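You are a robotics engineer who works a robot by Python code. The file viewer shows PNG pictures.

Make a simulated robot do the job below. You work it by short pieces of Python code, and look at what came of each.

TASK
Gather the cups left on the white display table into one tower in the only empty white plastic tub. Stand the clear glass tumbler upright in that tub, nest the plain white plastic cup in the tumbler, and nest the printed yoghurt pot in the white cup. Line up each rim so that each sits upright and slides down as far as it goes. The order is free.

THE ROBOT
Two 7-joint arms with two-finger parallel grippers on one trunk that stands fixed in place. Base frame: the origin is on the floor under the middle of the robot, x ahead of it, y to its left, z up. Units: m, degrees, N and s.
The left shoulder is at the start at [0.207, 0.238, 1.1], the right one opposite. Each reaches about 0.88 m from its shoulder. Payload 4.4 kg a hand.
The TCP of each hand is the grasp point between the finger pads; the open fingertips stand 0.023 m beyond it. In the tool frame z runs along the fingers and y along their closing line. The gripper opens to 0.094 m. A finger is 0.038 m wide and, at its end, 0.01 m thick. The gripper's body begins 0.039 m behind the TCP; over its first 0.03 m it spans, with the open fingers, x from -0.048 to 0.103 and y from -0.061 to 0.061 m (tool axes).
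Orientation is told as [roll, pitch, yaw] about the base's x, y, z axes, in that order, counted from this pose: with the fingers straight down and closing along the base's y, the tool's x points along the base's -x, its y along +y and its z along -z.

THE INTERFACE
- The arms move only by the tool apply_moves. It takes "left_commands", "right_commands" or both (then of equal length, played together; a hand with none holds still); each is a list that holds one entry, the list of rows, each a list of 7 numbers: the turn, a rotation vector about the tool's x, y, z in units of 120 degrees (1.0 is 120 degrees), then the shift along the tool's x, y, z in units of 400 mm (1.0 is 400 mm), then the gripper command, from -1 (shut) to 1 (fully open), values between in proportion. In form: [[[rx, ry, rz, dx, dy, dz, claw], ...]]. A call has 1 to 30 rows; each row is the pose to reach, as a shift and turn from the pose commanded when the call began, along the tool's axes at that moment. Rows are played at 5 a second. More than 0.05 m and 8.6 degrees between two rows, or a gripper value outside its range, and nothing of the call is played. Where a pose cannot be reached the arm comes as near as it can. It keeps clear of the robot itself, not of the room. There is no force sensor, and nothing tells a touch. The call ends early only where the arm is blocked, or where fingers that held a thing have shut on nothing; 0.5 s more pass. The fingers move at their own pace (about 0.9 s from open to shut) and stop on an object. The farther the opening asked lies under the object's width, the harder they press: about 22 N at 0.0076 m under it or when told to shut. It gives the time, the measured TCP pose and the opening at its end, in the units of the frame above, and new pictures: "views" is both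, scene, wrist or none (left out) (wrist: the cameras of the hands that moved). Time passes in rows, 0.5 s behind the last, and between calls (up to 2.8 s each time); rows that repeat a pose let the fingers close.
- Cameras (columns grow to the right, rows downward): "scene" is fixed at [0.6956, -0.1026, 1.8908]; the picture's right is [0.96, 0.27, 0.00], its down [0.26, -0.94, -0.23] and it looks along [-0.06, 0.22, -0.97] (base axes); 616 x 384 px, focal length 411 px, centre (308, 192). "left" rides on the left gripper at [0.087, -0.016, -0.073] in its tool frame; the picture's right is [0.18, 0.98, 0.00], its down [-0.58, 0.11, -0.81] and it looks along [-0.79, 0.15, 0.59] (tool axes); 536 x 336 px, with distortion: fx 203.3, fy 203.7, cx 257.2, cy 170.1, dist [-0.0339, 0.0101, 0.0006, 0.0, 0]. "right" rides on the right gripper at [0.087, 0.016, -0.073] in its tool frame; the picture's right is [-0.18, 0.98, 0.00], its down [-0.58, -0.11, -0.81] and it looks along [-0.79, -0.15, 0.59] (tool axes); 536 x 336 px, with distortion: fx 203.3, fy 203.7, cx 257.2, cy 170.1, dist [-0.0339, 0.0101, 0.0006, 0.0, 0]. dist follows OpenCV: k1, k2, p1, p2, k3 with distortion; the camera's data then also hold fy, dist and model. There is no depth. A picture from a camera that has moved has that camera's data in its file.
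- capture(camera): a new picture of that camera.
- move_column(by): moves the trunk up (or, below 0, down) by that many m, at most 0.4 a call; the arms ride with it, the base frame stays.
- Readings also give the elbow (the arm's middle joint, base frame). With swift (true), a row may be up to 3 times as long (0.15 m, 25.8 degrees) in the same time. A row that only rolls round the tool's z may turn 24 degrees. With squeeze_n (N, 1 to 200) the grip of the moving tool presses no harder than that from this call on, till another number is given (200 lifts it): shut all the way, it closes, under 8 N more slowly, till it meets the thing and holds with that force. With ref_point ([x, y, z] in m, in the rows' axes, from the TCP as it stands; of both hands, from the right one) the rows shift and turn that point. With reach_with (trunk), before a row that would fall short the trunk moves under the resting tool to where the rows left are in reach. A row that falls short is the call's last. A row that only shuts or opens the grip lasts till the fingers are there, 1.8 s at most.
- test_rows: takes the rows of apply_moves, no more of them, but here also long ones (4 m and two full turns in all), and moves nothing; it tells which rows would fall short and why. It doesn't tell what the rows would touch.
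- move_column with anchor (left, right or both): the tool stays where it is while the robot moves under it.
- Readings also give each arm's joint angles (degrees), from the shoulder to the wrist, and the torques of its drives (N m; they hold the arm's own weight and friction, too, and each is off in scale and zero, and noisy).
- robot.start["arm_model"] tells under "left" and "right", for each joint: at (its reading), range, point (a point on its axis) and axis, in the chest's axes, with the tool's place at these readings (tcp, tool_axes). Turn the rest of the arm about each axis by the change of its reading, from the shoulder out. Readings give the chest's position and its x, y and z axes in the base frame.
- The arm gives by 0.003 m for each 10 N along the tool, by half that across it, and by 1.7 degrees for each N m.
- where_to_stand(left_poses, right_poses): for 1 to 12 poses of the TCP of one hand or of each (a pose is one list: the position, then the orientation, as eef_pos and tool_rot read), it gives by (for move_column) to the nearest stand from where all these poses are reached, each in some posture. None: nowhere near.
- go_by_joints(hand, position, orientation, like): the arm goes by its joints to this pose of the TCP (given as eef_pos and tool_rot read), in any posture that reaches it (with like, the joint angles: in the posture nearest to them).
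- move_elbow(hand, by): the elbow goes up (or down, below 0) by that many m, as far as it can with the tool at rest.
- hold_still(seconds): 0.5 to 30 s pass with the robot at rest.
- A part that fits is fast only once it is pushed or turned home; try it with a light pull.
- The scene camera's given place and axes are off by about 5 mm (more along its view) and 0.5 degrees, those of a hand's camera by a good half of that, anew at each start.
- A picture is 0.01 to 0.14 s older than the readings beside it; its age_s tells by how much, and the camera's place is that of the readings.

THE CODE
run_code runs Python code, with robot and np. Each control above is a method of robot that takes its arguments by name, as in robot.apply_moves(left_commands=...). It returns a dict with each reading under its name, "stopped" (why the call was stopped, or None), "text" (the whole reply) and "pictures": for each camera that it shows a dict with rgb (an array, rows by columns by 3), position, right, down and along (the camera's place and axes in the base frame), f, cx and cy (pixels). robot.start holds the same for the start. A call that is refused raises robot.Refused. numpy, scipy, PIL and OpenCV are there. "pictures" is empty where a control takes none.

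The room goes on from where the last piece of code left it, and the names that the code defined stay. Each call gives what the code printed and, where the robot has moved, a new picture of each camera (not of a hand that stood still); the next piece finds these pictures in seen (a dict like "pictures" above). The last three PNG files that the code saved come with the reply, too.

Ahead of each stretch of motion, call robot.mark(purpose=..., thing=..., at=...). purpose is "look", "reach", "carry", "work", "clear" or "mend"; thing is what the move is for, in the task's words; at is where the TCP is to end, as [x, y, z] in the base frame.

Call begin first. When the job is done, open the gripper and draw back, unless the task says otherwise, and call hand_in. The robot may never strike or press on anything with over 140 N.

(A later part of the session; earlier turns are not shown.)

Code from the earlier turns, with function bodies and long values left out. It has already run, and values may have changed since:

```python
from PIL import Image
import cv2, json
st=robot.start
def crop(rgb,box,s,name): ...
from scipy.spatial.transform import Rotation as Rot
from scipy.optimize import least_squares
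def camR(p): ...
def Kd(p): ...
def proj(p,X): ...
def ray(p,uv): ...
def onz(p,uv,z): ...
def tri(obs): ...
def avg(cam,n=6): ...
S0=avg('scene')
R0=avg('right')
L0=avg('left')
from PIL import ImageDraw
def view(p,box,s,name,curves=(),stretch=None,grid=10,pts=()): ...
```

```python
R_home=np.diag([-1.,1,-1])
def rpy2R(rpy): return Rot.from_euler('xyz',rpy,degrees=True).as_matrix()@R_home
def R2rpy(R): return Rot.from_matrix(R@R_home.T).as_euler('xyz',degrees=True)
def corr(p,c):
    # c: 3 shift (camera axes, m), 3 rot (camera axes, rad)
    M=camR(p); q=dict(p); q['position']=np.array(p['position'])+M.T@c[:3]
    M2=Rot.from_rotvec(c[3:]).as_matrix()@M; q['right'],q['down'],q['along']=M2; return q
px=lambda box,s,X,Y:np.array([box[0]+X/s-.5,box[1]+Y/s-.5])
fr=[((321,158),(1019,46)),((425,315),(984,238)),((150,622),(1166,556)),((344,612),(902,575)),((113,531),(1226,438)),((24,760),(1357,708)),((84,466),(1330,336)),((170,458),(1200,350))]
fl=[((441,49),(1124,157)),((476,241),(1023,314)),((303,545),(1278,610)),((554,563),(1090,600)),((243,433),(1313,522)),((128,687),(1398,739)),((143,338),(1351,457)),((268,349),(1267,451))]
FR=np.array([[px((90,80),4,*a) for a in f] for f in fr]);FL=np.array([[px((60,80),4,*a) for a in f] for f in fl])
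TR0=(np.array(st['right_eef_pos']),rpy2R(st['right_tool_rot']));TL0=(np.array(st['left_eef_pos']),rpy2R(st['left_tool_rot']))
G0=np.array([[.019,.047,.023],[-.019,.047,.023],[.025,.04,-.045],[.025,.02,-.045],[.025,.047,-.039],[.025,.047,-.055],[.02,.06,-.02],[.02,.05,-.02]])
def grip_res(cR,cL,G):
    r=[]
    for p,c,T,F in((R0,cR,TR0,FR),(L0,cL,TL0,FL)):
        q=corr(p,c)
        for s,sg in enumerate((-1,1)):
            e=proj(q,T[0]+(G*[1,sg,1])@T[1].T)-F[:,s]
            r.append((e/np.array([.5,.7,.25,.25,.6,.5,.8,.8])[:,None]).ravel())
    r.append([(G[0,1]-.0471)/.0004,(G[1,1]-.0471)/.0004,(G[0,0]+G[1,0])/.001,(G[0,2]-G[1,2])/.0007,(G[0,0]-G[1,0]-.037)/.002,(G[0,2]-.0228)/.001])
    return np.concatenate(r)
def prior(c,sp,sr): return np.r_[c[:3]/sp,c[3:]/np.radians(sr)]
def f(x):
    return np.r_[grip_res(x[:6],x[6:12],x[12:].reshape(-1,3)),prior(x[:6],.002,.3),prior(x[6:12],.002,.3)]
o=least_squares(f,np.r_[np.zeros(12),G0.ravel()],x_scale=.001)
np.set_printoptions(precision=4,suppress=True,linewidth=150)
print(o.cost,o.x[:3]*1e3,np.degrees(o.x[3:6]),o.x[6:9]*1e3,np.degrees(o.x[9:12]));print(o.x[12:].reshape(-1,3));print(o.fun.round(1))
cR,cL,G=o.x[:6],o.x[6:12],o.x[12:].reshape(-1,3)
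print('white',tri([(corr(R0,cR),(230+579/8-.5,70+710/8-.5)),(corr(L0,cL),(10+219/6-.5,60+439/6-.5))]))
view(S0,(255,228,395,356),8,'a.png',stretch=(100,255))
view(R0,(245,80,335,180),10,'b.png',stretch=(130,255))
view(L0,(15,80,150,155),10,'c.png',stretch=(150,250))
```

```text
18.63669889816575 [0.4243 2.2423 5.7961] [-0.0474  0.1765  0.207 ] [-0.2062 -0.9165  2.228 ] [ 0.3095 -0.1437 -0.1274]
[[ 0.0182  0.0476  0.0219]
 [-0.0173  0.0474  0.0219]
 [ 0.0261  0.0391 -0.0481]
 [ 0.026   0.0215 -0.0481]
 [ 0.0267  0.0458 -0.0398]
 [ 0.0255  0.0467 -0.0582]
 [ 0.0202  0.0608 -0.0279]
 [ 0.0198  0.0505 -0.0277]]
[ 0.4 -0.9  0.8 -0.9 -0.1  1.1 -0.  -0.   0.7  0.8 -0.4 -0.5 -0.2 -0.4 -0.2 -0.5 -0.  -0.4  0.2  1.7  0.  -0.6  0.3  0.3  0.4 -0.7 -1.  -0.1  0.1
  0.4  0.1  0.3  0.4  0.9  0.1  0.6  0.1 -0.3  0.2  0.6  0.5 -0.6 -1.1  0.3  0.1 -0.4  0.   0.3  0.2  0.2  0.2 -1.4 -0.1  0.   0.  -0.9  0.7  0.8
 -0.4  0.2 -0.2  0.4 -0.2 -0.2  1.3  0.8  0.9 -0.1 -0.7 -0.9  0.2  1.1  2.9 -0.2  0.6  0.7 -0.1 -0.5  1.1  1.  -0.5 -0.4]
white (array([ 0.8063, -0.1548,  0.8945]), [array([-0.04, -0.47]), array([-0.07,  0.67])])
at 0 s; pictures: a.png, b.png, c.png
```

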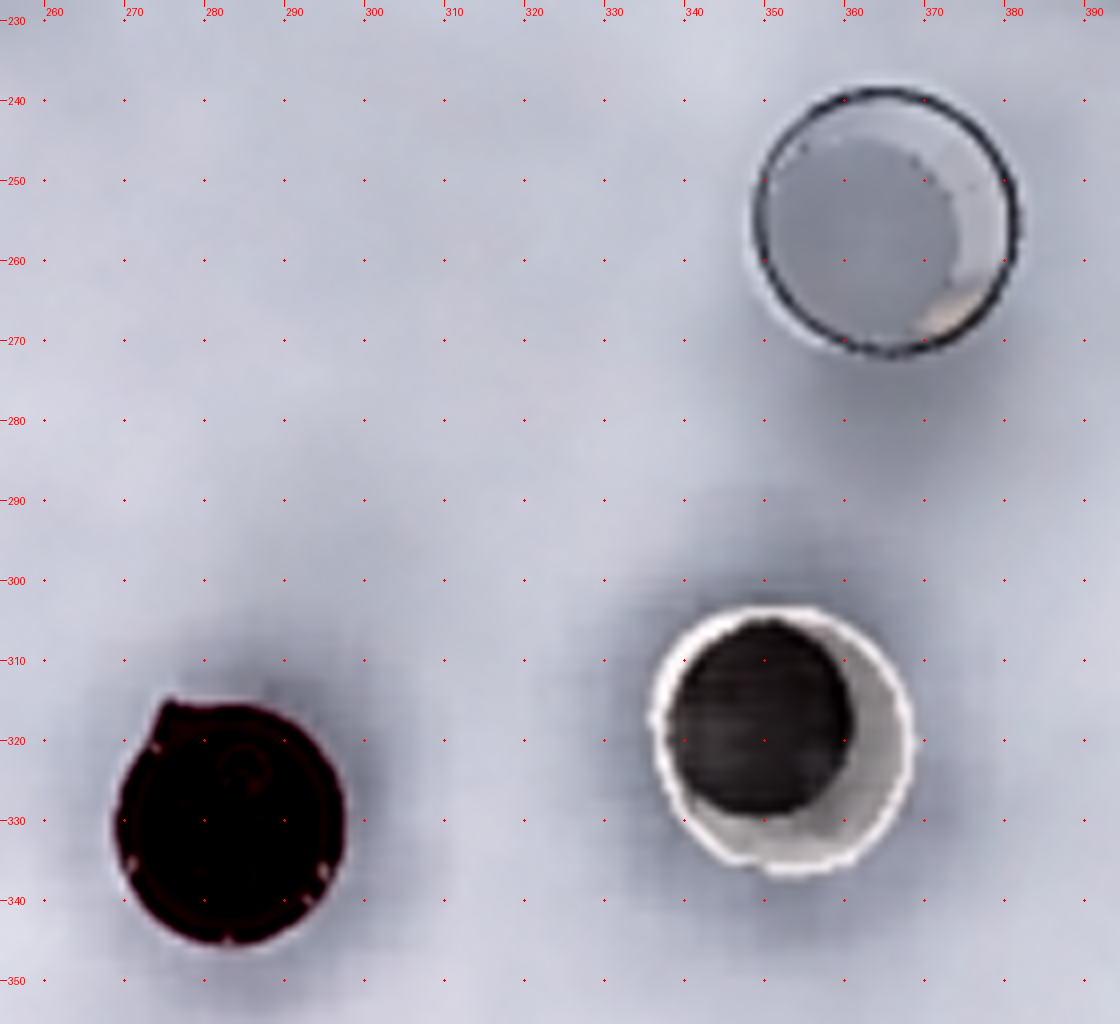

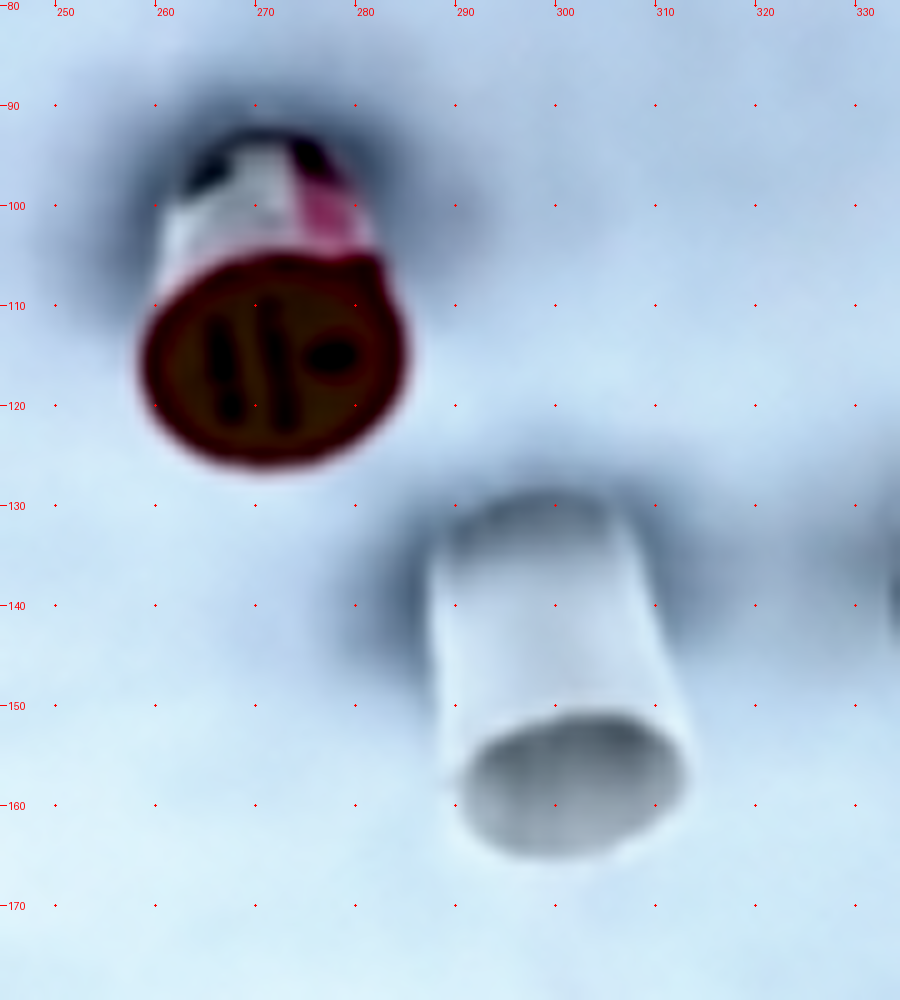

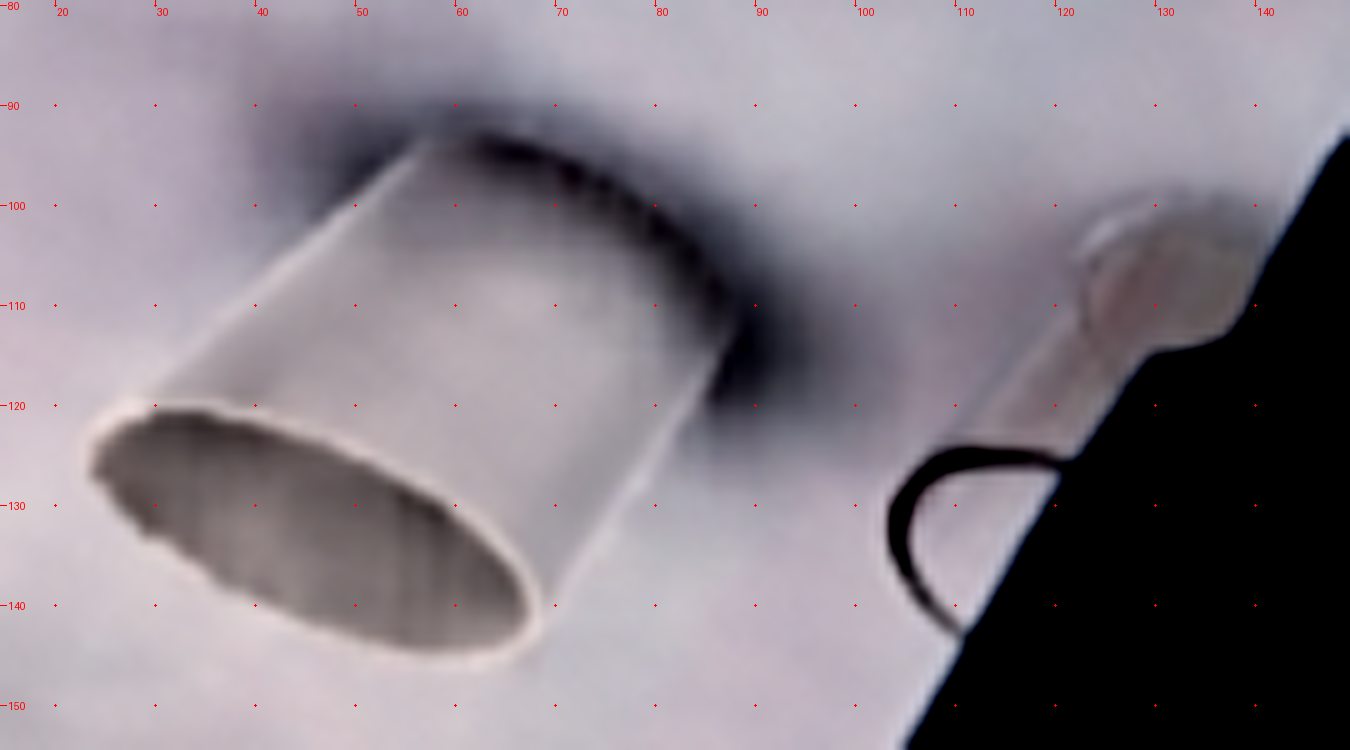

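```python
from scipy.ndimage import map_coordinates, gaussian_filter1d
def circ(c,n=72,a0=0,a1=360):
    t=np.radians(np.linspace(a0,a1,n,endpoint=(a1-a0)<360)); return np.c_[c[0]+c[3]*np.cos(t),c[1]+c[3]*np.sin(t),np.full(n,c[2])]
def snap(p,uv,nrm,kind,w=2.,ch=None):
    g=np.asarray(p['rgb'],float); g=g.mean(2) if ch is None else g@np.array(ch,float)
    ts=np.arange(-w-1.5,w+1.51,.1); out=[];sc=[]
    for a,n in zip(uv,nrm):
        s=a+ts[:,None]*n; v=map_coordinates(g,[s[:,1],s[:,0]],order=1,mode='nearest')
        if kind=='dark': e=gaussian_filter1d(v-v.mean(),6,order=2)
        elif kind=='bright': e=-gaussian_filter1d(v-v.mean(),6,order=2)
        elif kind=='up': e=gaussian_filter1d(v,5,order=1)
        elif kind=='down': e=-gaussian_filter1d(v,5,order=1)
        else: e=abs(gaussian_filter1d(v,5,order=1))
        e[abs(ts)>w]=-1e9; i=np.argmax(e); out.append(s[i]); sc.append(e[i])
    return np.array(out),np.array(sc)
def edges(p,c,kind,w=2.,n=36,a0=0,a1=360,ch=None):
    uv=proj(p,circ(c,n,a0,a1)); t=proj(p,circ(c,n,a0+.5,a1+.5))-uv
    nr=np.c_[t[:,1],-t[:,0]]; nr/=np.linalg.norm(nr,axis=1)[:,None]
    nr*=np.sign(((uv-proj(p,c[:3]))*nr).sum(1))[:,None]
    return snap(p,uv,nr,kind,w,ch)[0]
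def pdist(poly,pts):
    a=poly;b=np.roll(poly,-1,0);d=b-a
    w=pts[:,None]-a[None]; t=np.clip((w*d).sum(2)/(d*d).sum(1),0,1)
    e=w-t[...,None]*d; D=np.linalg.norm(e,axis=2); i=D.argmin(1); k=np.arange(len(pts))
    return D[k,i]*np.sign(d[i,0]*w[k,i,1]-d[i,1]*w[k,i,0])
def cres(p,c,pts): return pdist(proj(p,circ(c,120)),np.asarray(pts,float))
def fitc(p,pts,z):
    P=onz(p,pts,z); A=np.c_[2*P[:,:2],np.ones(len(P))]; s=np.linalg.lstsq(A,(P[:,:2]**2).sum(1),rcond=None)[0]
    return np.array([s[0],s[1],z,np.sqrt(s[2]+s[0]**2+s[1]**2)])
def track(p,pts,z,kind,w=1.5,**k):
    c=fitc(p,np.array(pts,float),z)
    for i in range(2): e=edges(p,c,kind,w,**k); c=fitc(p,e,z)
    print(kind,c,np.std(cres(p,c,e)).round(2)); return e
OBS=[] # (pic,cam,circle,pts,sigma)
OBS.append((S0,'S','yog',track(S0,[(269,330),(297.5,330),(283,345.5),(284,315.7)],.855,'up',a0=170,a1=460),.5))
OBS.append((R0,'R','yog',track(R0,[(258.5,116),(285,115),(271,126.3),(272,104.8)],.855,'up',a0=170,a1=460),.5))
OBS.append((S0,'S','wh',track(S0,[(336.8,319),(368.3,320),(353,336.3),(353,304)],.895,'bright'),.7))
OBS.append((R0,'R','wh',track(R0,[(289.7,159),(313.8,157),(300,166),(304,150)],.895,'bright',w=1),1.5))
OBS.append((L0,'L','wh',track(L0,[(23,126),(33,120),(55,127),(68,140),(58,145.3),(38,139.5)],.895,'bright'),.6))
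OBS.append((S0,'S','gl',track(S0,[(349.3,255),(381.3,255),(365,239),(365.5,271.6)],.88,'dark'),.4))
OBS.append((L0,'L','gl',np.array([(119,125.6),(115,125),(111,125.2),(107.5,126.6),(105.2,129.3),(104.4,133),(105.3,137),(107.5,140.2),(109.5,142)]),.4))
OBS.append((L0,'L','whb',np.array([(58,92.8),(63,93),(69,94.6),(75,97.5),(81,101.5),(86,106.5),(88.5,111)]),1))
OBS.append((R0,'R','whb',np.array([(288,134),(291,130.8),(295,128.9),(300,128.2),(305,129.3)]),1))
PTS={'corner':[(S0,'S',(307.8,50.2),.8),(L0,'L',(440.2,16.2),.8)],
 'berry':[(S0,'S',px((250,220),7,248,729),.3),(R0,'R',px((230,70),8,388,366),.3)]}
LINE=[(S0,'S',np.array([px((0,0),3,612,1150),px((0,0),3,722,796),px((0,0),3,842,410)])),(R0,'R',np.array([px((0,0),3,222,232),px((0,0),3,800,116),px((0,0),3,1370,2)])),(L0,'L',np.array([px((0,0),3,1175,4),px((0,0),3,1300,43)]))]
P={'S':np.zeros(6),'R':cR,'L':cL,'G':G.ravel(),'yog':np.array([.664,-.216,.855,.035]),'wh':np.array([.806,-.155,.895,.036]),'gl':np.array([.8,0,.88,.038]),
 'tab':np.array([.78,.5,0.]),'rb':np.array([.03]),'corner':np.array([.52,.5]),'berry':np.array([.66,-.2])}
def getc(Q,n):
    if n=='whb': return np.r_[Q['wh'][:2],Q['tab'][0],Q['rb'][0]]
    return Q[n]
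EXTRA=[]
def BA():
    keys=list(P); sz=np.cumsum([0]+[len(P[k]) for k in keys])
    un=lambda x:{k:x[sz[i]:sz[i+1]] for i,k in enumerate(keys)}
    def f(x):
        Q=un(x); r=[grip_res(Q['R'],Q['L'],Q['G'].reshape(-1,3)),prior(Q['S'],np.array([.005,.005,.01]),.5),prior(Q['R'],np.array([.0025,.0025,.005]),.3),prior(Q['L'],np.array([.0025,.0025,.005]),.3)]
        for p,cam,n,pts,s in OBS: r.append(cres(corr(p,Q[cam]),getc(Q,n),pts)/s)
        for n,ob in PTS.items():
            X=np.r_[Q[n],Q['tab'][0]] if n=='corner' else np.r_[Q[n],Q['yog'][2]] if n=='berry' else Q[n]
            for p,cam,uv,s in ob: r.append((proj(corr(p,Q[cam]),X)[0]-uv)/s)
        for p,cam,uv in LINE:
            X=onz(corr(p,Q[cam]),uv,Q['tab'][0]); r.append((X[:,0]-Q['tab'][1]-Q['tab'][2]*X[:,1])/.002)
        for e in EXTRA: r.append(np.atleast_1d(e(Q)))
        return np.concatenate(r)
    o=least_squares(f,np.concatenate([P[k] for k in keys]),x_scale=.001,loss='soft_l1',f_scale=1.5,max_nfev=40)
    sd=un(np.sqrt(np.diag(np.linalg.pinv(o.jac.T@o.jac)))); P.update(un(o.x)); print('cost',o.cost,len(o.fun))
    for k in keys:
        if k!='G': print(k,P[k],sd[k])
    print([(cam,n,round(float(np.sqrt(np.mean(cres(corr(p,P[cam]),getc(P,n),pts)**2))),2)) for p,cam,n,pts,s in OBS])
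BA()
```

```text
up [ 0.6637 -0.2095  0.855   0.0343] 0.19
up [ 0.6662 -0.2227  0.855   0.0351] 0.11
bright [ 0.813  -0.1401  0.895   0.0358] 0.26
bright [ 0.8067 -0.153   0.895   0.0377] 0.3
bright [ 0.806  -0.1575  0.895   0.0371] 0.39
dark [0.8083 0.0142 0.88   0.0389] 0.1
cost 33.36566215271753 341
S [-0.0025  0.0017 -0.0002  0.0103  0.0089  0.0025] [0.0048 0.0043 0.0034 0.0039 0.0047 0.0032]
R [ 0.0002  0.0021  0.0077 -0.0056  0.0002  0.0054] [0.0003 0.0009 0.0011 0.0032 0.0023 0.0012]
L [-0.0001 -0.0011  0.0042  0.0021 -0.0008 -0.0036] [0.0003 0.0009 0.0011 0.0039 0.0023 0.0012]
yog [ 0.6574 -0.2232  0.867   0.0338] [0.0019 0.001  0.0024 0.0002]
wh [ 0.8064 -0.154   0.8927  0.0362] [0.0022 0.001  0.0022 0.0002]
gl [ 0.7996 -0.0009  0.8881  0.0385] [0.0021 0.0009 0.0021 0.0002]
tab [0.7999 0.4997 0.0001] [0.0037 0.0017 0.0027]
rb [0.0352] [0.0024]
corner [0.5004 0.5435] [0.0018 0.0034]
berry [ 0.6568 -0.2073] [0.002  0.0011]
[('S', 'yog', 0.2), ('R', 'yog', 0.13), ('S', 'wh', 0.29), ('R', 'wh', 0.34), ('L', 'wh', 0.35), ('S', 'gl', 0.1), ('L', 'gl', 0.28), ('L', 'whb', 0.1), ('R', 'whb', 0.04)]
at 0 s; pictures: none, as the robot has not moved
```

```python
Sc,Lc,Rc=corr(S0,P['S']),corr(L0,P['L']),corr(R0,P['R'])
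print({k:R0[k] for k in ('position','right','down','along')})
b=(260,30)
for n,a,c in [('tub near-right',(184,375),(1005,60)),('tub near-left',(256,117),(1274,124)),('tub far-right',(665,497),(846,441)),('t2 near-right',(147,752),(556,66)),('t2 near-left',(224,469),(870,127)),('t2 far-left',(632,572),(790,428)),('card first R',(181,690),(574,160)),('black first R',(679,796),(578,570)),('black first L',(738,530),(758,585)),('grey first R',(795,405),(852,575))]:
    print(n,tri([(Sc,px(b,5,*a)),(Lc,px((0,0),3,*c))]))
print(robot.where_to_stand(right_poses=[[.657,-.223,.88,0,0,0],[.806,-.154,.9,0,0,0],[.806,-.154,1.02,0,0,0],[.8,0,1.02,0,0,0],[.8,0,.91,0,0,0]],left_poses=[[.8,0,.88,0,0,0],[.8,0,1.05,0,0,0],[.65,.44,1.05,0,0,0],[.65,.44,.88,0,0,0]])['text'])
CMD={'right':[np.array(st['right_eef_pos']),rpy2R([0,0,0])],'left':[np.array(st['left_eef_pos']),rpy2R([0,0,0])]}
GR={'right':1.,'left':1.}
def rounded(way,rad):
    way=[np.array(w,float) for w in way]; out=[way[0]]
    for i in range(1,len(way)-1):
        a,b,c=way[i-1:i+2]; r=rad[i-1] if np.ndim(rad) else rad
        la,lc=np.linalg.norm(a-b),np.linalg.norm(c-b)
        p=b+(a-b)/la*min(r,la*(1 if i==1 else .5)); q=b+(c-b)/lc*min(r,lc*(1 if i==len(way)-2 else .5))
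        out+=[(1-t)**2*p+2*t*(1-t)*b+t*t*q for t in np.linspace(0,1,25)]
    out.append(way[-1]); return np.array(out)
def plan(h,way,rpy=None,grip=None,step=.04,rad=.06,n=None,ramp=.3,gspan=(0,1),rspan=(0,1)):
    p0,Ra=CMD[h]; C=rounded([p0]+list(way),rad); s=np.r_[0,np.cumsum(np.linalg.norm(np.diff(C,axis=0),axis=1))]
    rv=Rot.from_matrix(Ra.T@(Ra if rpy is None else rpy2R(rpy))).as_rotvec()
    if n is None: n=max(2,int(np.ceil(max(s[-1]/step,np.degrees(np.linalg.norm(rv))/7/(rspan[1]-rspan[0]))/(1-ramp))))
    t=np.linspace(0,1,1001); v=np.sin(np.pi/2*np.clip(np.minimum(t,1-t)/ramp,0,1))**2; u=np.cumsum(v);u/=u[-1]
    u=np.interp(np.arange(1,n+1)/n,t,u); g1=GR[h] if grip is None else grip
    sp=lambda k,a:np.clip((k-a[0])/(a[1]-a[0]),0,1)
    return [(np.array([np.interp(k*s[-1],s,C[:,j]) for j in range(3)]),Ra@Rot.from_rotvec(rv*sp(k,rspan)).as_matrix(),GR[h]+(g1-GR[h])*sp(k,gspan)) for k in u]
def rows(h,ps):
    p0,Ra=CMD[h]
    return [[[float(v) for v in np.r_[np.degrees(Rot.from_matrix(Ra.T@R).as_rotvec())/120,Ra.T@(p-p0)/.4,g]] for p,R,g in ps]]
def test(**k): print(robot.test_rows(**{h+'_commands':rows(h,ps) for h,ps in k.items()})['text'])
def play(left=None,right=None,**kw):
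    global last
    d={h:ps for h,ps in (('left',left),('right',right)) if ps}
    last=robot.apply_moves(**{h+'_commands':rows(h,ps) for h,ps in d.items()},**kw)
    for h,ps in d.items():
        CMD[h]=[ps[-1][0].copy(),ps[-1][1].copy()];GR[h]=ps[-1][2]; print(h,'cmd',CMD[h][0],R2rpy(CMD[h][1]),len(ps),'rows')
    print(last['text']); 
    if last['stopped']: raise RuntimeError(last['stopped'])
    return last
ps=plan('right',[[.657,-.223,1.06],[.657,-.223,.935]],rad=.12,step=.045)
test(right=ps)
```

```text
{'position': array([ 0.3199, -0.1965,  1.2847]), 'right': array([0.1857, 0.9826, 0.0001]), 'down': array([ 0.5828, -0.1102,  0.8052]), 'along': array([ 0.7911, -0.1494, -0.5931])}
tub near-right (array([0.5252, 0.3497, 0.8526]), [array([ 0.4 , -1.03]), array([-1.79, -1.02])])
tub near-left (array([0.5227, 0.5015, 0.859 ]), [array([0.13, 0.63]), array([ 1.37, -0.09])])
tub far-right (array([0.7922, 0.3469, 0.8589]), [array([ 0.25, -0.71]), array([-0.72, -0.36])])
t2 near-right (array([0.5662, 0.1389, 0.8533]), [array([ 0.57, -0.33]), array([-0.93, -1.15])])
t2 near-left (array([0.5624, 0.2951, 0.8649]), [array([ 0.02, -0.03]), array([-0.04, -0.04])])
t2 far-left (array([0.7849, 0.2998, 0.8601]), [array([ 0.17, -0.36]), array([-0.37, -0.21])])
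card first R (array([0.5805, 0.1588, 0.9148]), [array([ 0.28, -0.21]), array([-0.52, -0.55])])
black first R (array([0.8199, 0.1551, 0.9835]), [array([ 0.78, -1.1 ]), array([-1.31, -0.75])])
black first L (array([0.8161, 0.2821, 0.9863]), [array([-0.06,  0.15]), array([0.15, 0.08])])
grey first R (array([0.8318, 0.3595, 0.9624]), [array([-0.3 ,  1.12]), array([1.07, 0.53])])
by: -0.1
every row is in reach
at 0 s; pictures: scene
```

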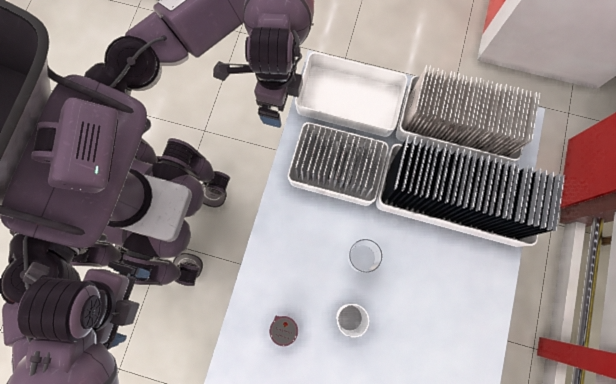

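```python
def seq(L): return [(np.array(l[:3],float),rpy2R(l[3:] if len(l)>3 else [0,0,0]),1.) for l in L]
test(right=seq([[.657,-.223,1.0],[.657,-.223,.88],[.657,-.223,1.0],[.806,-.154,1.0],[.806,-.154,.9],[.806,-.154,1.02],[.8,0,1.02],[.8,0,.91],[.8,0,1.0],[.6,-.25,1.1]]))
test(left=seq([[.8,0,1.05],[.8,0,.88],[.8,0,.95],[.68,0.1,1.05],[.65,.425,1.05],[.65,.425,.88],[.65,.425,1.05]]))
for h,L in (('right',[[.657,-.223,.88],[.806,-.154,.9],[.806,-.154,1.02],[.8,0,1.02],[.8,0,.91]]),('left',[[.8,0,.88],[.8,0,1.05],[.65,.425,1.05],[.65,.425,.88]])):
    for l in L: print(h,l,robot.where_to_stand(**{h+'_poses':[l+[0,0,0]]})['text'])
```

```text
every row is in reach
every row is in reach
right [0.657, -0.223, 0.88] by: 0.0
right [0.806, -0.154, 0.9] by: -0.1
right [0.806, -0.154, 1.02] by: -0.1
right [0.8, 0, 1.02] by: -0.1
right [0.8, 0, 0.91] by: -0.1
left [0.8, 0, 0.88] by: -0.1
left [0.8, 0, 1.05] by: -0.1
left [0.65, 0.425, 1.05] by: 0.0
left [0.65, 0.425, 0.88] by: 0.0
at 0 s; pictures: scene
```

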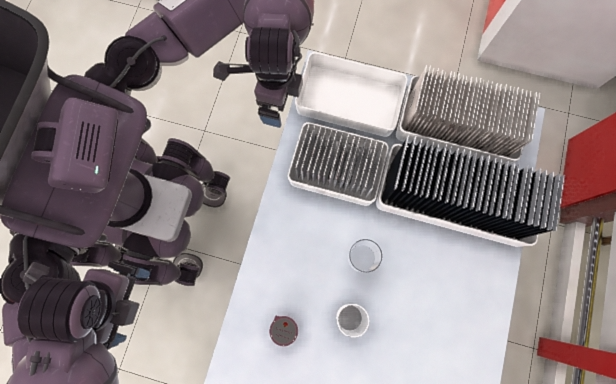

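```python
for x in (.82,.84,.86,.88):
    print(x)
    test(right=seq([[.657,-.223,1.0],[x,-.154,1.02],[x,0,1.02],[x,0,.91]]))
    test(left=seq([[x,0,1.0],[x,0,.88]]))
```

```text
0.82
every row is in reach
every row is in reach
0.84
every row is in reach
every row is in reach
0.86
every row is in reach
every row is in reach
0.88
every row is in reach
every row is in reach
at 0 s; pictures: scene
```

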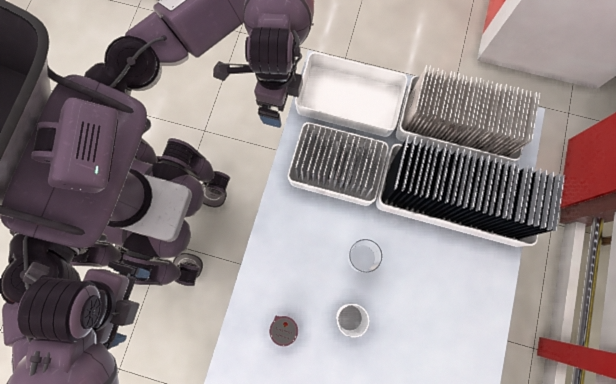

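```python
robot.mark(purpose='reach',thing='printed yoghurt pot',at=[.657,-.223,.882])
play(right=plan('right',[[.657,-.223,1.10],[.657,-.223,.985]],rad=.11,step=.046))
R1=avg('right');S1=avg('scene',3)
print({k:R1[k] for k in ('position','right','down','along')})
view(corr(R1,P['R']),(150,0,470,210),5,'a.png',[circ(P['yog']),circ(P['wh']),circ(P['gl']),circ(getc(P,'whb'))],grid=20)
```

```text
right cmd [ 0.657 -0.223  0.985] [0. 0. 0.] 12 rows
t: 2.8
left_eef_pos: [0.5281, 0.2374, 1.1282]
left_tool_rot: [0.0, 0.0, 0.0]
left_finger_gap: 0.0941
left_joint angles: [96.3, 79.1, -26.8, 127.9, 114.6, -115.3, 78.2]
left_joint torques: [14.0, 7.2, 6.57, -4.22, -0.06, 0.15, 0.01]
left_elbow: [0.4343, 0.5307, 1.1318]
right_eef_pos: [0.6549, -0.2215, 0.9849]
right_tool_rot: [-0.1, 0.1, 0.0]
right_finger_gap: 0.0943
right_joint angles: [101.2, 75.7, -60.4, 113.3, -85.4, 93.7, -118.2]
right_joint torques: [18.77, 8.82, 10.96, -1.65, -0.27, -0.05, -0.11]
right_elbow: [0.464, -0.5131, 1.1213]
right joints allow a turn about the tool's z of: [290.0, -50.0]
trunk travel left (down, up): [-0.109, 0.28]
chest position: [0.1597, -0.0002, 1.1004]
chest axes: [[0.8674, 0.0, -0.4976], [0.0, 1.0, 0.0], [0.4976, 0.0, 0.8674]]
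{'position': array([ 0.5691, -0.2064,  1.0576]), 'right': array([0.1845, 0.9828, 0.0017]), 'down': array([ 0.581 , -0.1105,  0.8063]), 'along': array([ 0.7926, -0.1477, -0.5915])}
at 3 s; pictures: scene, right, a.png
```

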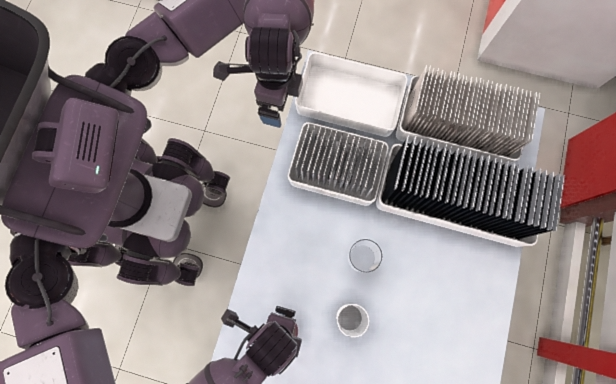

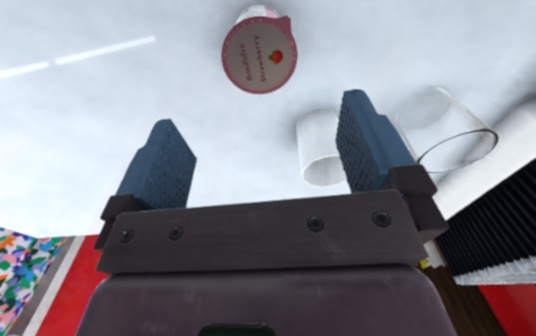

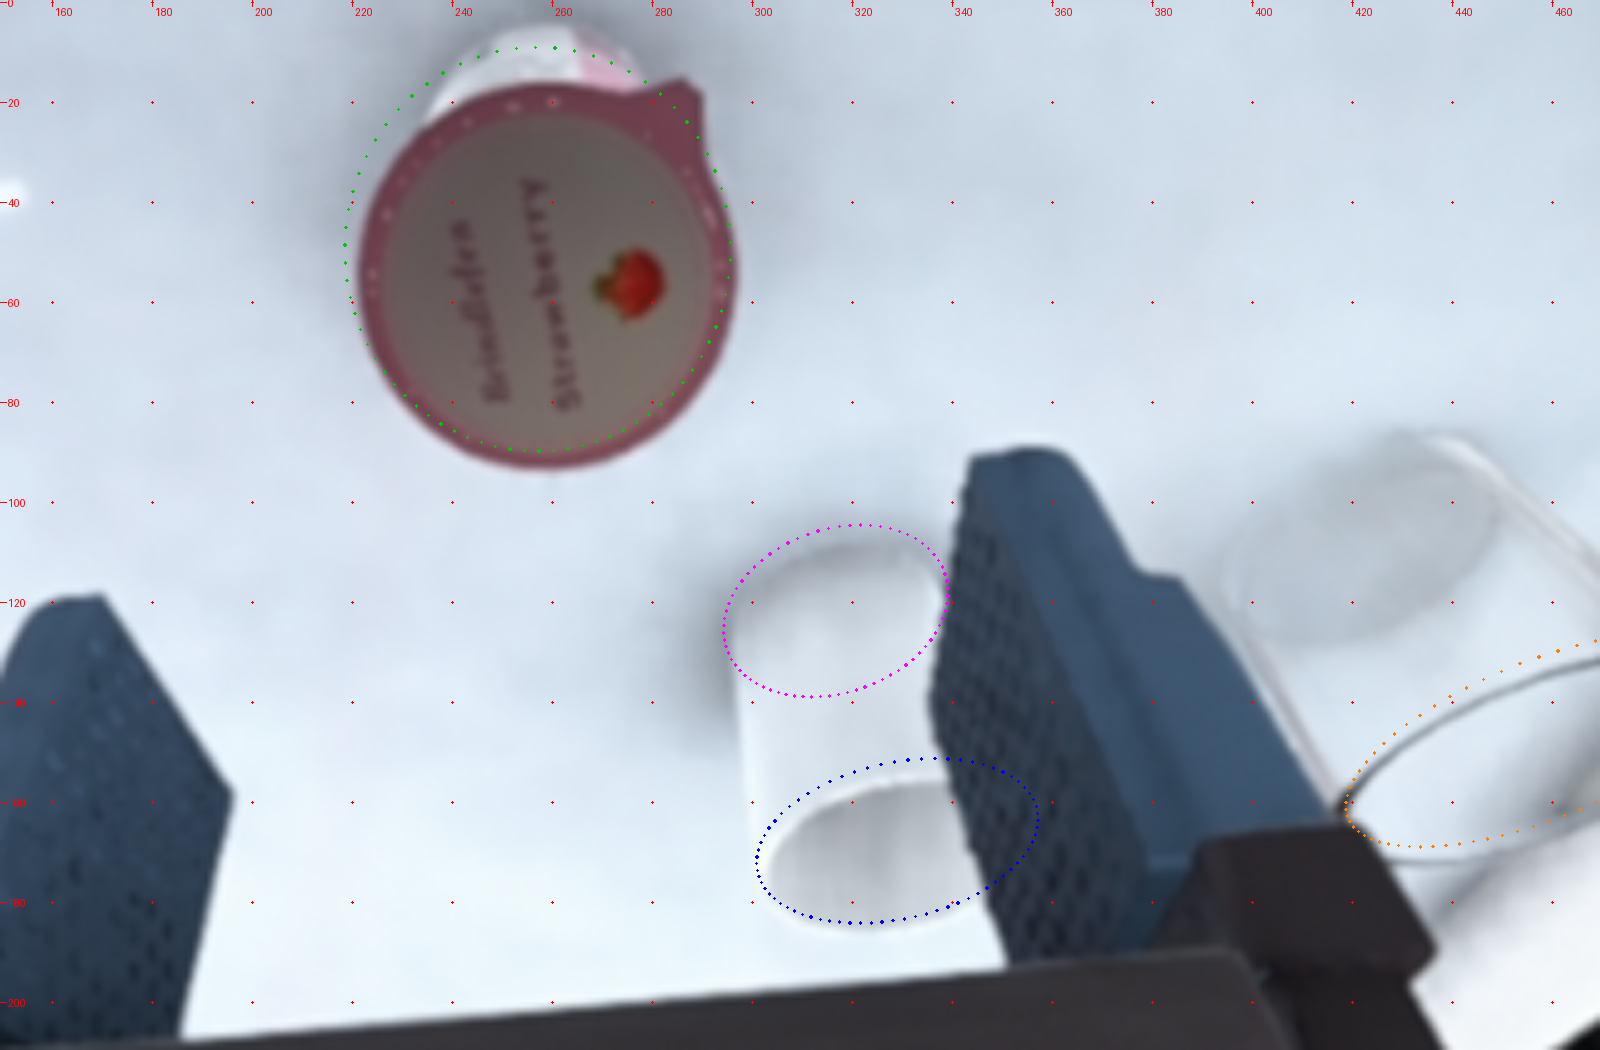

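```python
def mount(sg):
    return dict(R0,position=np.array([.087,.016*sg,-.073]),right=np.array([-.1845*sg,.9828,0]),down=np.array([-.582,-.1096*sg,-.8058]),along=np.array([-.792,-.1485*sg,.5922]))
MR,ML=mount(1),mount(-1)
def grip_res(cR,cL,G):
    r=[]
    for p,c,F in((MR,cR,FR),(ML,cL,FL)):
        q=corr(p,c)
        for s,sg in enumerate((-1,1)):
            e=proj(q,G*[1,sg,1])-F[:,s]
            r.append((e/np.array([.5,.7,.25,.25,.6,.5,.8,.8])[:,None]).ravel())
    r.append([(G[0,1]-.0471)/.0004,(G[1,1]-.0471)/.0004,(G[0,0]+G[1,0])/.001,(G[0,2]-G[1,2])/.0007,(G[0,0]-G[1,0]-.037)/.002,(G[0,2]-.0228)/.001])
    return np.concatenate(r)
def cp(p,cam,Q=None):
    Q=P if Q is None else Q; k='v'+p.get('id','')
    return corr(p,Q[cam]+(Q[k] if k in Q else 0))
def reg(p,name): p['id']=name; P['v'+name]=np.zeros(6)
reg(R0,'R0');reg(L0,'L0');reg(R1,'R1')
def BA():
    keys=list(P); sz=np.cumsum([0]+[len(P[k]) for k in keys])
    un=lambda x:{k:x[sz[i]:sz[i+1]] for i,k in enumerate(keys)}
    def f(x):
        Q=un(x); r=[grip_res(Q['R'],Q['L'],Q['G'].reshape(-1,3)),prior(Q['S'],np.array([.005,.005,.01]),.5),prior(Q['R'],np.array([.0025,.0025,.005]),.3),prior(Q['L'],np.array([.0025,.0025,.005]),.3)]
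        r+=[prior(Q[k],.0006,.1) for k in keys if k[0]=='v']
        for p,cam,n,pts,s in OBS: r.append(cres(cp(p,cam,Q),getc(Q,n),pts)/s)
        for n,ob in PTS.items():
            X=np.r_[Q[n],Q['tab'][0]] if n=='corner' else np.r_[Q[n],Q['yog'][2]] if n=='berry' else Q[n]
            for p,cam,uv,s in ob: r.append((proj(cp(p,cam,Q),X)[0]-uv)/s)
        for p,cam,uv in LINE:
            X=onz(cp(p,cam,Q),uv,Q['tab'][0]); r.append((X[:,0]-Q['tab'][1]-Q['tab'][2]*X[:,1])/.002)
        for e in EXTRA: r.append(np.atleast_1d(e(Q)))
        return np.concatenate(r)
    o=least_squares(f,np.concatenate([P[k] for k in keys]),x_scale=.001,loss='soft_l1',f_scale=1.5,max_nfev=15)
    sd=un(np.sqrt(np.diag(np.linalg.pinv(o.jac.T@o.jac)))); P.update(un(o.x)); print('cost',o.cost,len(o.fun))
    for k in keys:
        if k!='G': print(k,P[k],sd[k] if k[0]!='v' else '')
    print(P['G'][:6])
    print([(p.get('id',cam),n,round(float(np.sqrt(np.mean(cres(cp(p,cam),getc(P,n),pts)**2))),2)) for p,cam,n,pts,s in OBS])
OBS.append((R1,'R','yog',track(R1,[(221,54),(297,54),(259,94),(258,15.6)],.86,'up',a0=170,a1=460),.4))
OBS.append((R1,'R','wh',track(R1,[(302,174),(312,161),(330,155),(322,185),(338,182)],.89,'bright',a0=150,a1=385,n=20),.7))
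PTS['berry'].append((R1,'R',px((150,0),5,638,284),.7))
q=cp(R1,'R')
e=track(R1,[(418,161),(440,142.5),(470,131.2),(440,172),(497,138)],.885,'dark',a0=-25,a1=285,w=2)
view(q,(380,75,520,185),9,'a.png',pts=[e,OBS[-1][3]])
OBS.append((R1,'R','gl',e,.6))
BA()
```

```text
up [ 0.6607 -0.2216  0.86    0.0358] 0.09
bright [ 0.8176 -0.1488  0.89    0.0384] 0.22
dark [0.8137 0.0141 0.885  0.0418] 0.35
cost 53.086807993313016 453
S [-0.0023  0.0016 -0.      0.0101  0.0087  0.0024] [0.0046 0.004  0.0034 0.0038 0.0045 0.0027]
R [ 0.0001 -0.0001  0.0067 -0.0053 -0.0001  0.0051] [0.0003 0.0009 0.001  0.0029 0.002  0.0011]
L [ 0.0009 -0.0004  0.0041  0.002  -0.0006 -0.0036] [0.0003 0.0009 0.0011 0.0032 0.0021 0.0011]
yog [ 0.6577 -0.2228  0.8663  0.0337] [0.0014 0.001  0.002  0.0002]
wh [ 0.8066 -0.1536  0.8928  0.0362] [0.0017 0.001  0.0019 0.0002]
gl [ 0.8001 -0.0007  0.8886  0.0386] [0.0017 0.001  0.0019 0.0002]
tab [0.8    0.4998 0.0001] [0.0033 0.0015 0.0028]
rb [0.0352] [0.0023]
corner [0.5005 0.5436] [0.0018 0.0033]
berry [ 0.657  -0.2069] [0.0015 0.001 ]
vR0 [ 0.0002  0.0012  0.0002  0.001  -0.0002 -0.    ] 
vL0 [-0.0003 -0.0001  0.     -0.0001  0.0002 -0.0002] 
vR1 [-0.0012 -0.0014 -0.0009 -0.0005  0.0002  0.0006] 
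[ 0.0178  0.0472  0.0226 -0.0176  0.0471  0.0228]
[('S', 'yog', 0.22), ('R0', 'yog', 0.12), ('S', 'wh', 0.29), ('R0', 'wh', 0.36), ('L0', 'wh', 0.36), ('S', 'gl', 0.13), ('L0', 'gl', 0.31), ('L0', 'whb', 0.12), ('R0', 'whb', 0.11), ('R1', 'yog', 0.11), ('R1', 'wh', 0.26), ('R1', 'gl', 0.39)]
at 3 s; pictures: a.png
```

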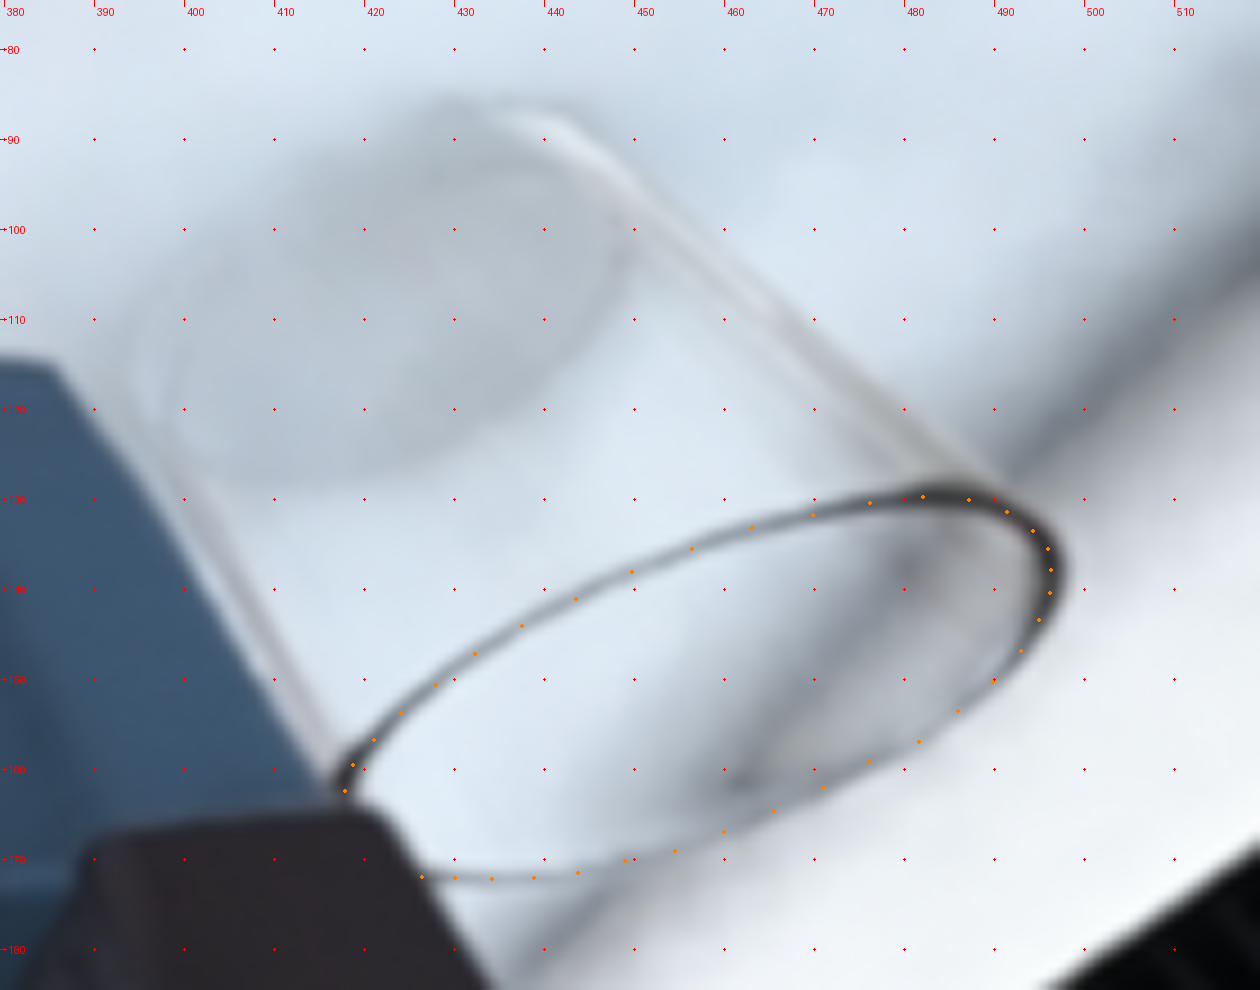

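```python
g=lambda w:2*w/.094-1
robot.mark(purpose='reach',thing='printed yoghurt pot',at=[.6585,-.2225,.883])
play(right=plan('right',[[.6597,-.2225,.883]],step=.03,grip=g(.082)))
R2=avg('right')
print({k:R2[k] for k in ('position','right','down','along')})
view(corr(R2,P['R']),(130,50,410,220),5,'a.png',[circ(P['yog'])],grid=20)
```

```text
right cmd [ 0.6597 -0.2225  0.883 ] [0. 0. 0.] 5 rows
t: 4.3
left_eef_pos: [0.5279, 0.2374, 1.1284]
left_tool_rot: [0.0, 0.0, 0.0]
left_finger_gap: 0.0941
left_joint angles: [96.0, 79.0, -27.0, 127.9, 114.4, -115.1, 78.1]
left_joint torques: [13.84, 8.2, 6.84, -4.49, -0.07, 0.2, -0.03]
left_elbow: [0.4378, 0.5318, 1.129]
right_eef_pos: [0.657, -0.2215, 0.8834]
right_tool_rot: [-0.1, 0.1, 0.0]
right_finger_gap: 0.0836
right_joint angles: [92.9, 72.4, -65.4, 112.1, -94.9, 84.9, -118.5]
right_joint torques: [19.08, 10.36, 11.14, 0.03, -0.26, -0.04, -0.01]
right_elbow: [0.4658, -0.5094, 1.0786]
right joints allow a turn about the tool's z of: [290.0, -50.0]
trunk travel left (down, up): [-0.109, 0.28]
chest position: [0.1577, -0.0002, 1.1014]
chest axes: [[0.8695, 0.0, -0.4939], [0.0, 1.0, 0.0], [0.4939, 0.0, 0.8695]]
{'position': array([ 0.5698, -0.2062,  0.9563]), 'right': array([0.1858, 0.9826, 0.0005]), 'down': array([ 0.5815, -0.1103,  0.806 ]), 'along': array([ 0.792 , -0.1494, -0.5919])}
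at 4 s; pictures: scene, right, a.png
```

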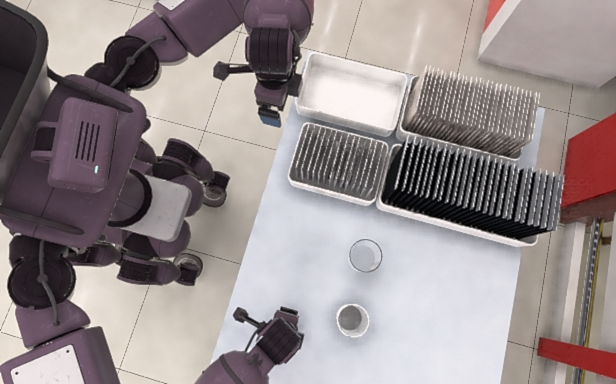

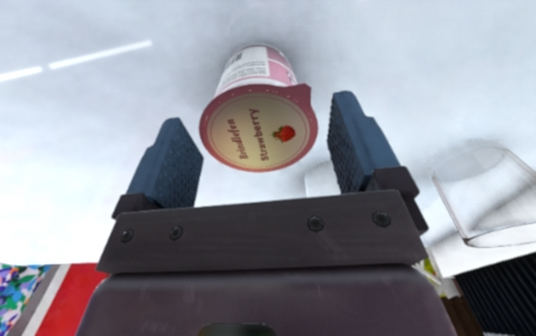

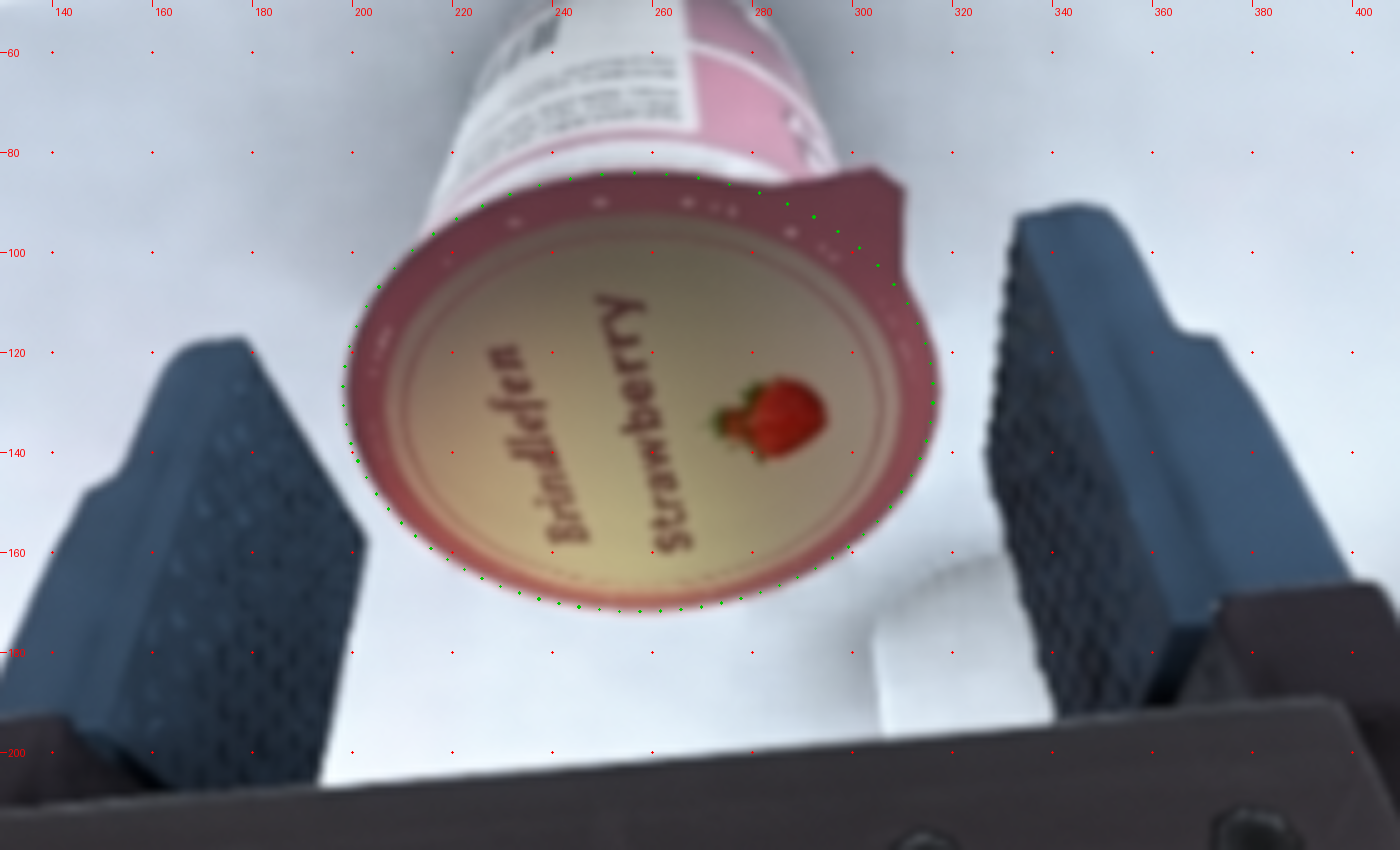

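```python
reg(R2,'R2')
e=edges(cp(R2,'R'),P['yog'],'up',w=3,a0=165,a1=465)
OBS.append((R2,'R','yog',e,.4))
BA()
def intool(e,r,cam='R',z0=.017):
    q=corr(MR if cam=='R' else ML,P[cam])
    o=least_squares(lambda x:cres(q,np.r_[x,r],e),[0,0,z0],x_scale=.001,loss='soft_l1',f_scale=.5); return o.x,np.std(o.fun)
print(intool(e,P['yog'][3]))
print(onz(corr(MR,P['R']),[(304.5,83),(310.8,87),(310.3,103)],intool(e,P['yog'][3])[0][2]))
y=P['yog']
view(cp(R2,'R'),(180,25,340,135),8,'a.png',[circ([y[0],y[1],.8,.022]),circ([y[0],y[1],y[2]-.003,.030])])
y=P['gl']
view(cp(R2,'R'),(410,130,536,260),8,'b.png',[circ([y[0],y[1],.8,.035]),circ([y[0],y[1],.81,.032]),circ(y)],stretch=(100,255))
```

```text
cost 47.9545951788363 495
S [-0.0028  0.0016 -0.0022  0.0088  0.0068  0.0011] [0.0047 0.004  0.0032 0.0037 0.0045 0.0026]
R [ 0.0002 -0.0003  0.0067 -0.003  -0.0003  0.0032] [0.0003 0.0008 0.001  0.002  0.0019 0.0011]
L [ 0.0009 -0.0005  0.0041  0.0035 -0.0008 -0.0034] [0.0003 0.0009 0.0011 0.0027 0.002  0.0011]
yog [ 0.6582 -0.222   0.8662  0.0339] [0.0011 0.0005 0.0014 0.0002]
wh [ 0.8075 -0.1528  0.8929  0.0362] [0.0014 0.0007 0.0015 0.0002]
gl [0.8011 0.0005 0.8889 0.0388] [0.0014 0.0008 0.0015 0.0002]
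tab [0.7993 0.5005 0.0014] [0.003  0.0013 0.0027]
rb [0.0345] [0.0022]
corner [0.5021 0.5472] [0.0017 0.003 ]
berry [ 0.6576 -0.2059] [0.0012 0.0007]
vR0 [ 0.0001  0.0003 -0.      0.0014 -0.0012  0.0005] 
vL0 [-0.0001  0.0003  0.0002  0.0008 -0.0005 -0.0018] 
vR1 [-0.0004 -0.0009 -0.0012 -0.0022  0.0005  0.0019] 
vR2 [ 0.0002  0.0001  0.0007  0.0001 -0.0003 -0.0002] 
[ 0.0177  0.0472  0.0225 -0.0176  0.0471  0.0226]
[('S', 'yog', 0.2), ('R0', 'yog', 0.12), ('S', 'wh', 0.29), ('R0', 'wh', 0.37), ('L0', 'wh', 0.34), ('S', 'gl', 0.13), ('L0', 'gl', 0.29), ('L0', 'whb', 0.19), ('R0', 'whb', 0.09), ('R1', 'yog', 0.11), ('R1', 'wh', 0.24), ('R1', 'gl', 0.37), ('R2', 'yog', 0.07)]
(array([-0.0008,  0.0001,  0.0168]), np.float64(0.06973218986346355))
[[0.029  0.0269 0.0168]
 [0.0265 0.0297 0.0168]
 [0.0178 0.0297 0.0168]]
at 4 s; pictures: a.png, b.png
```

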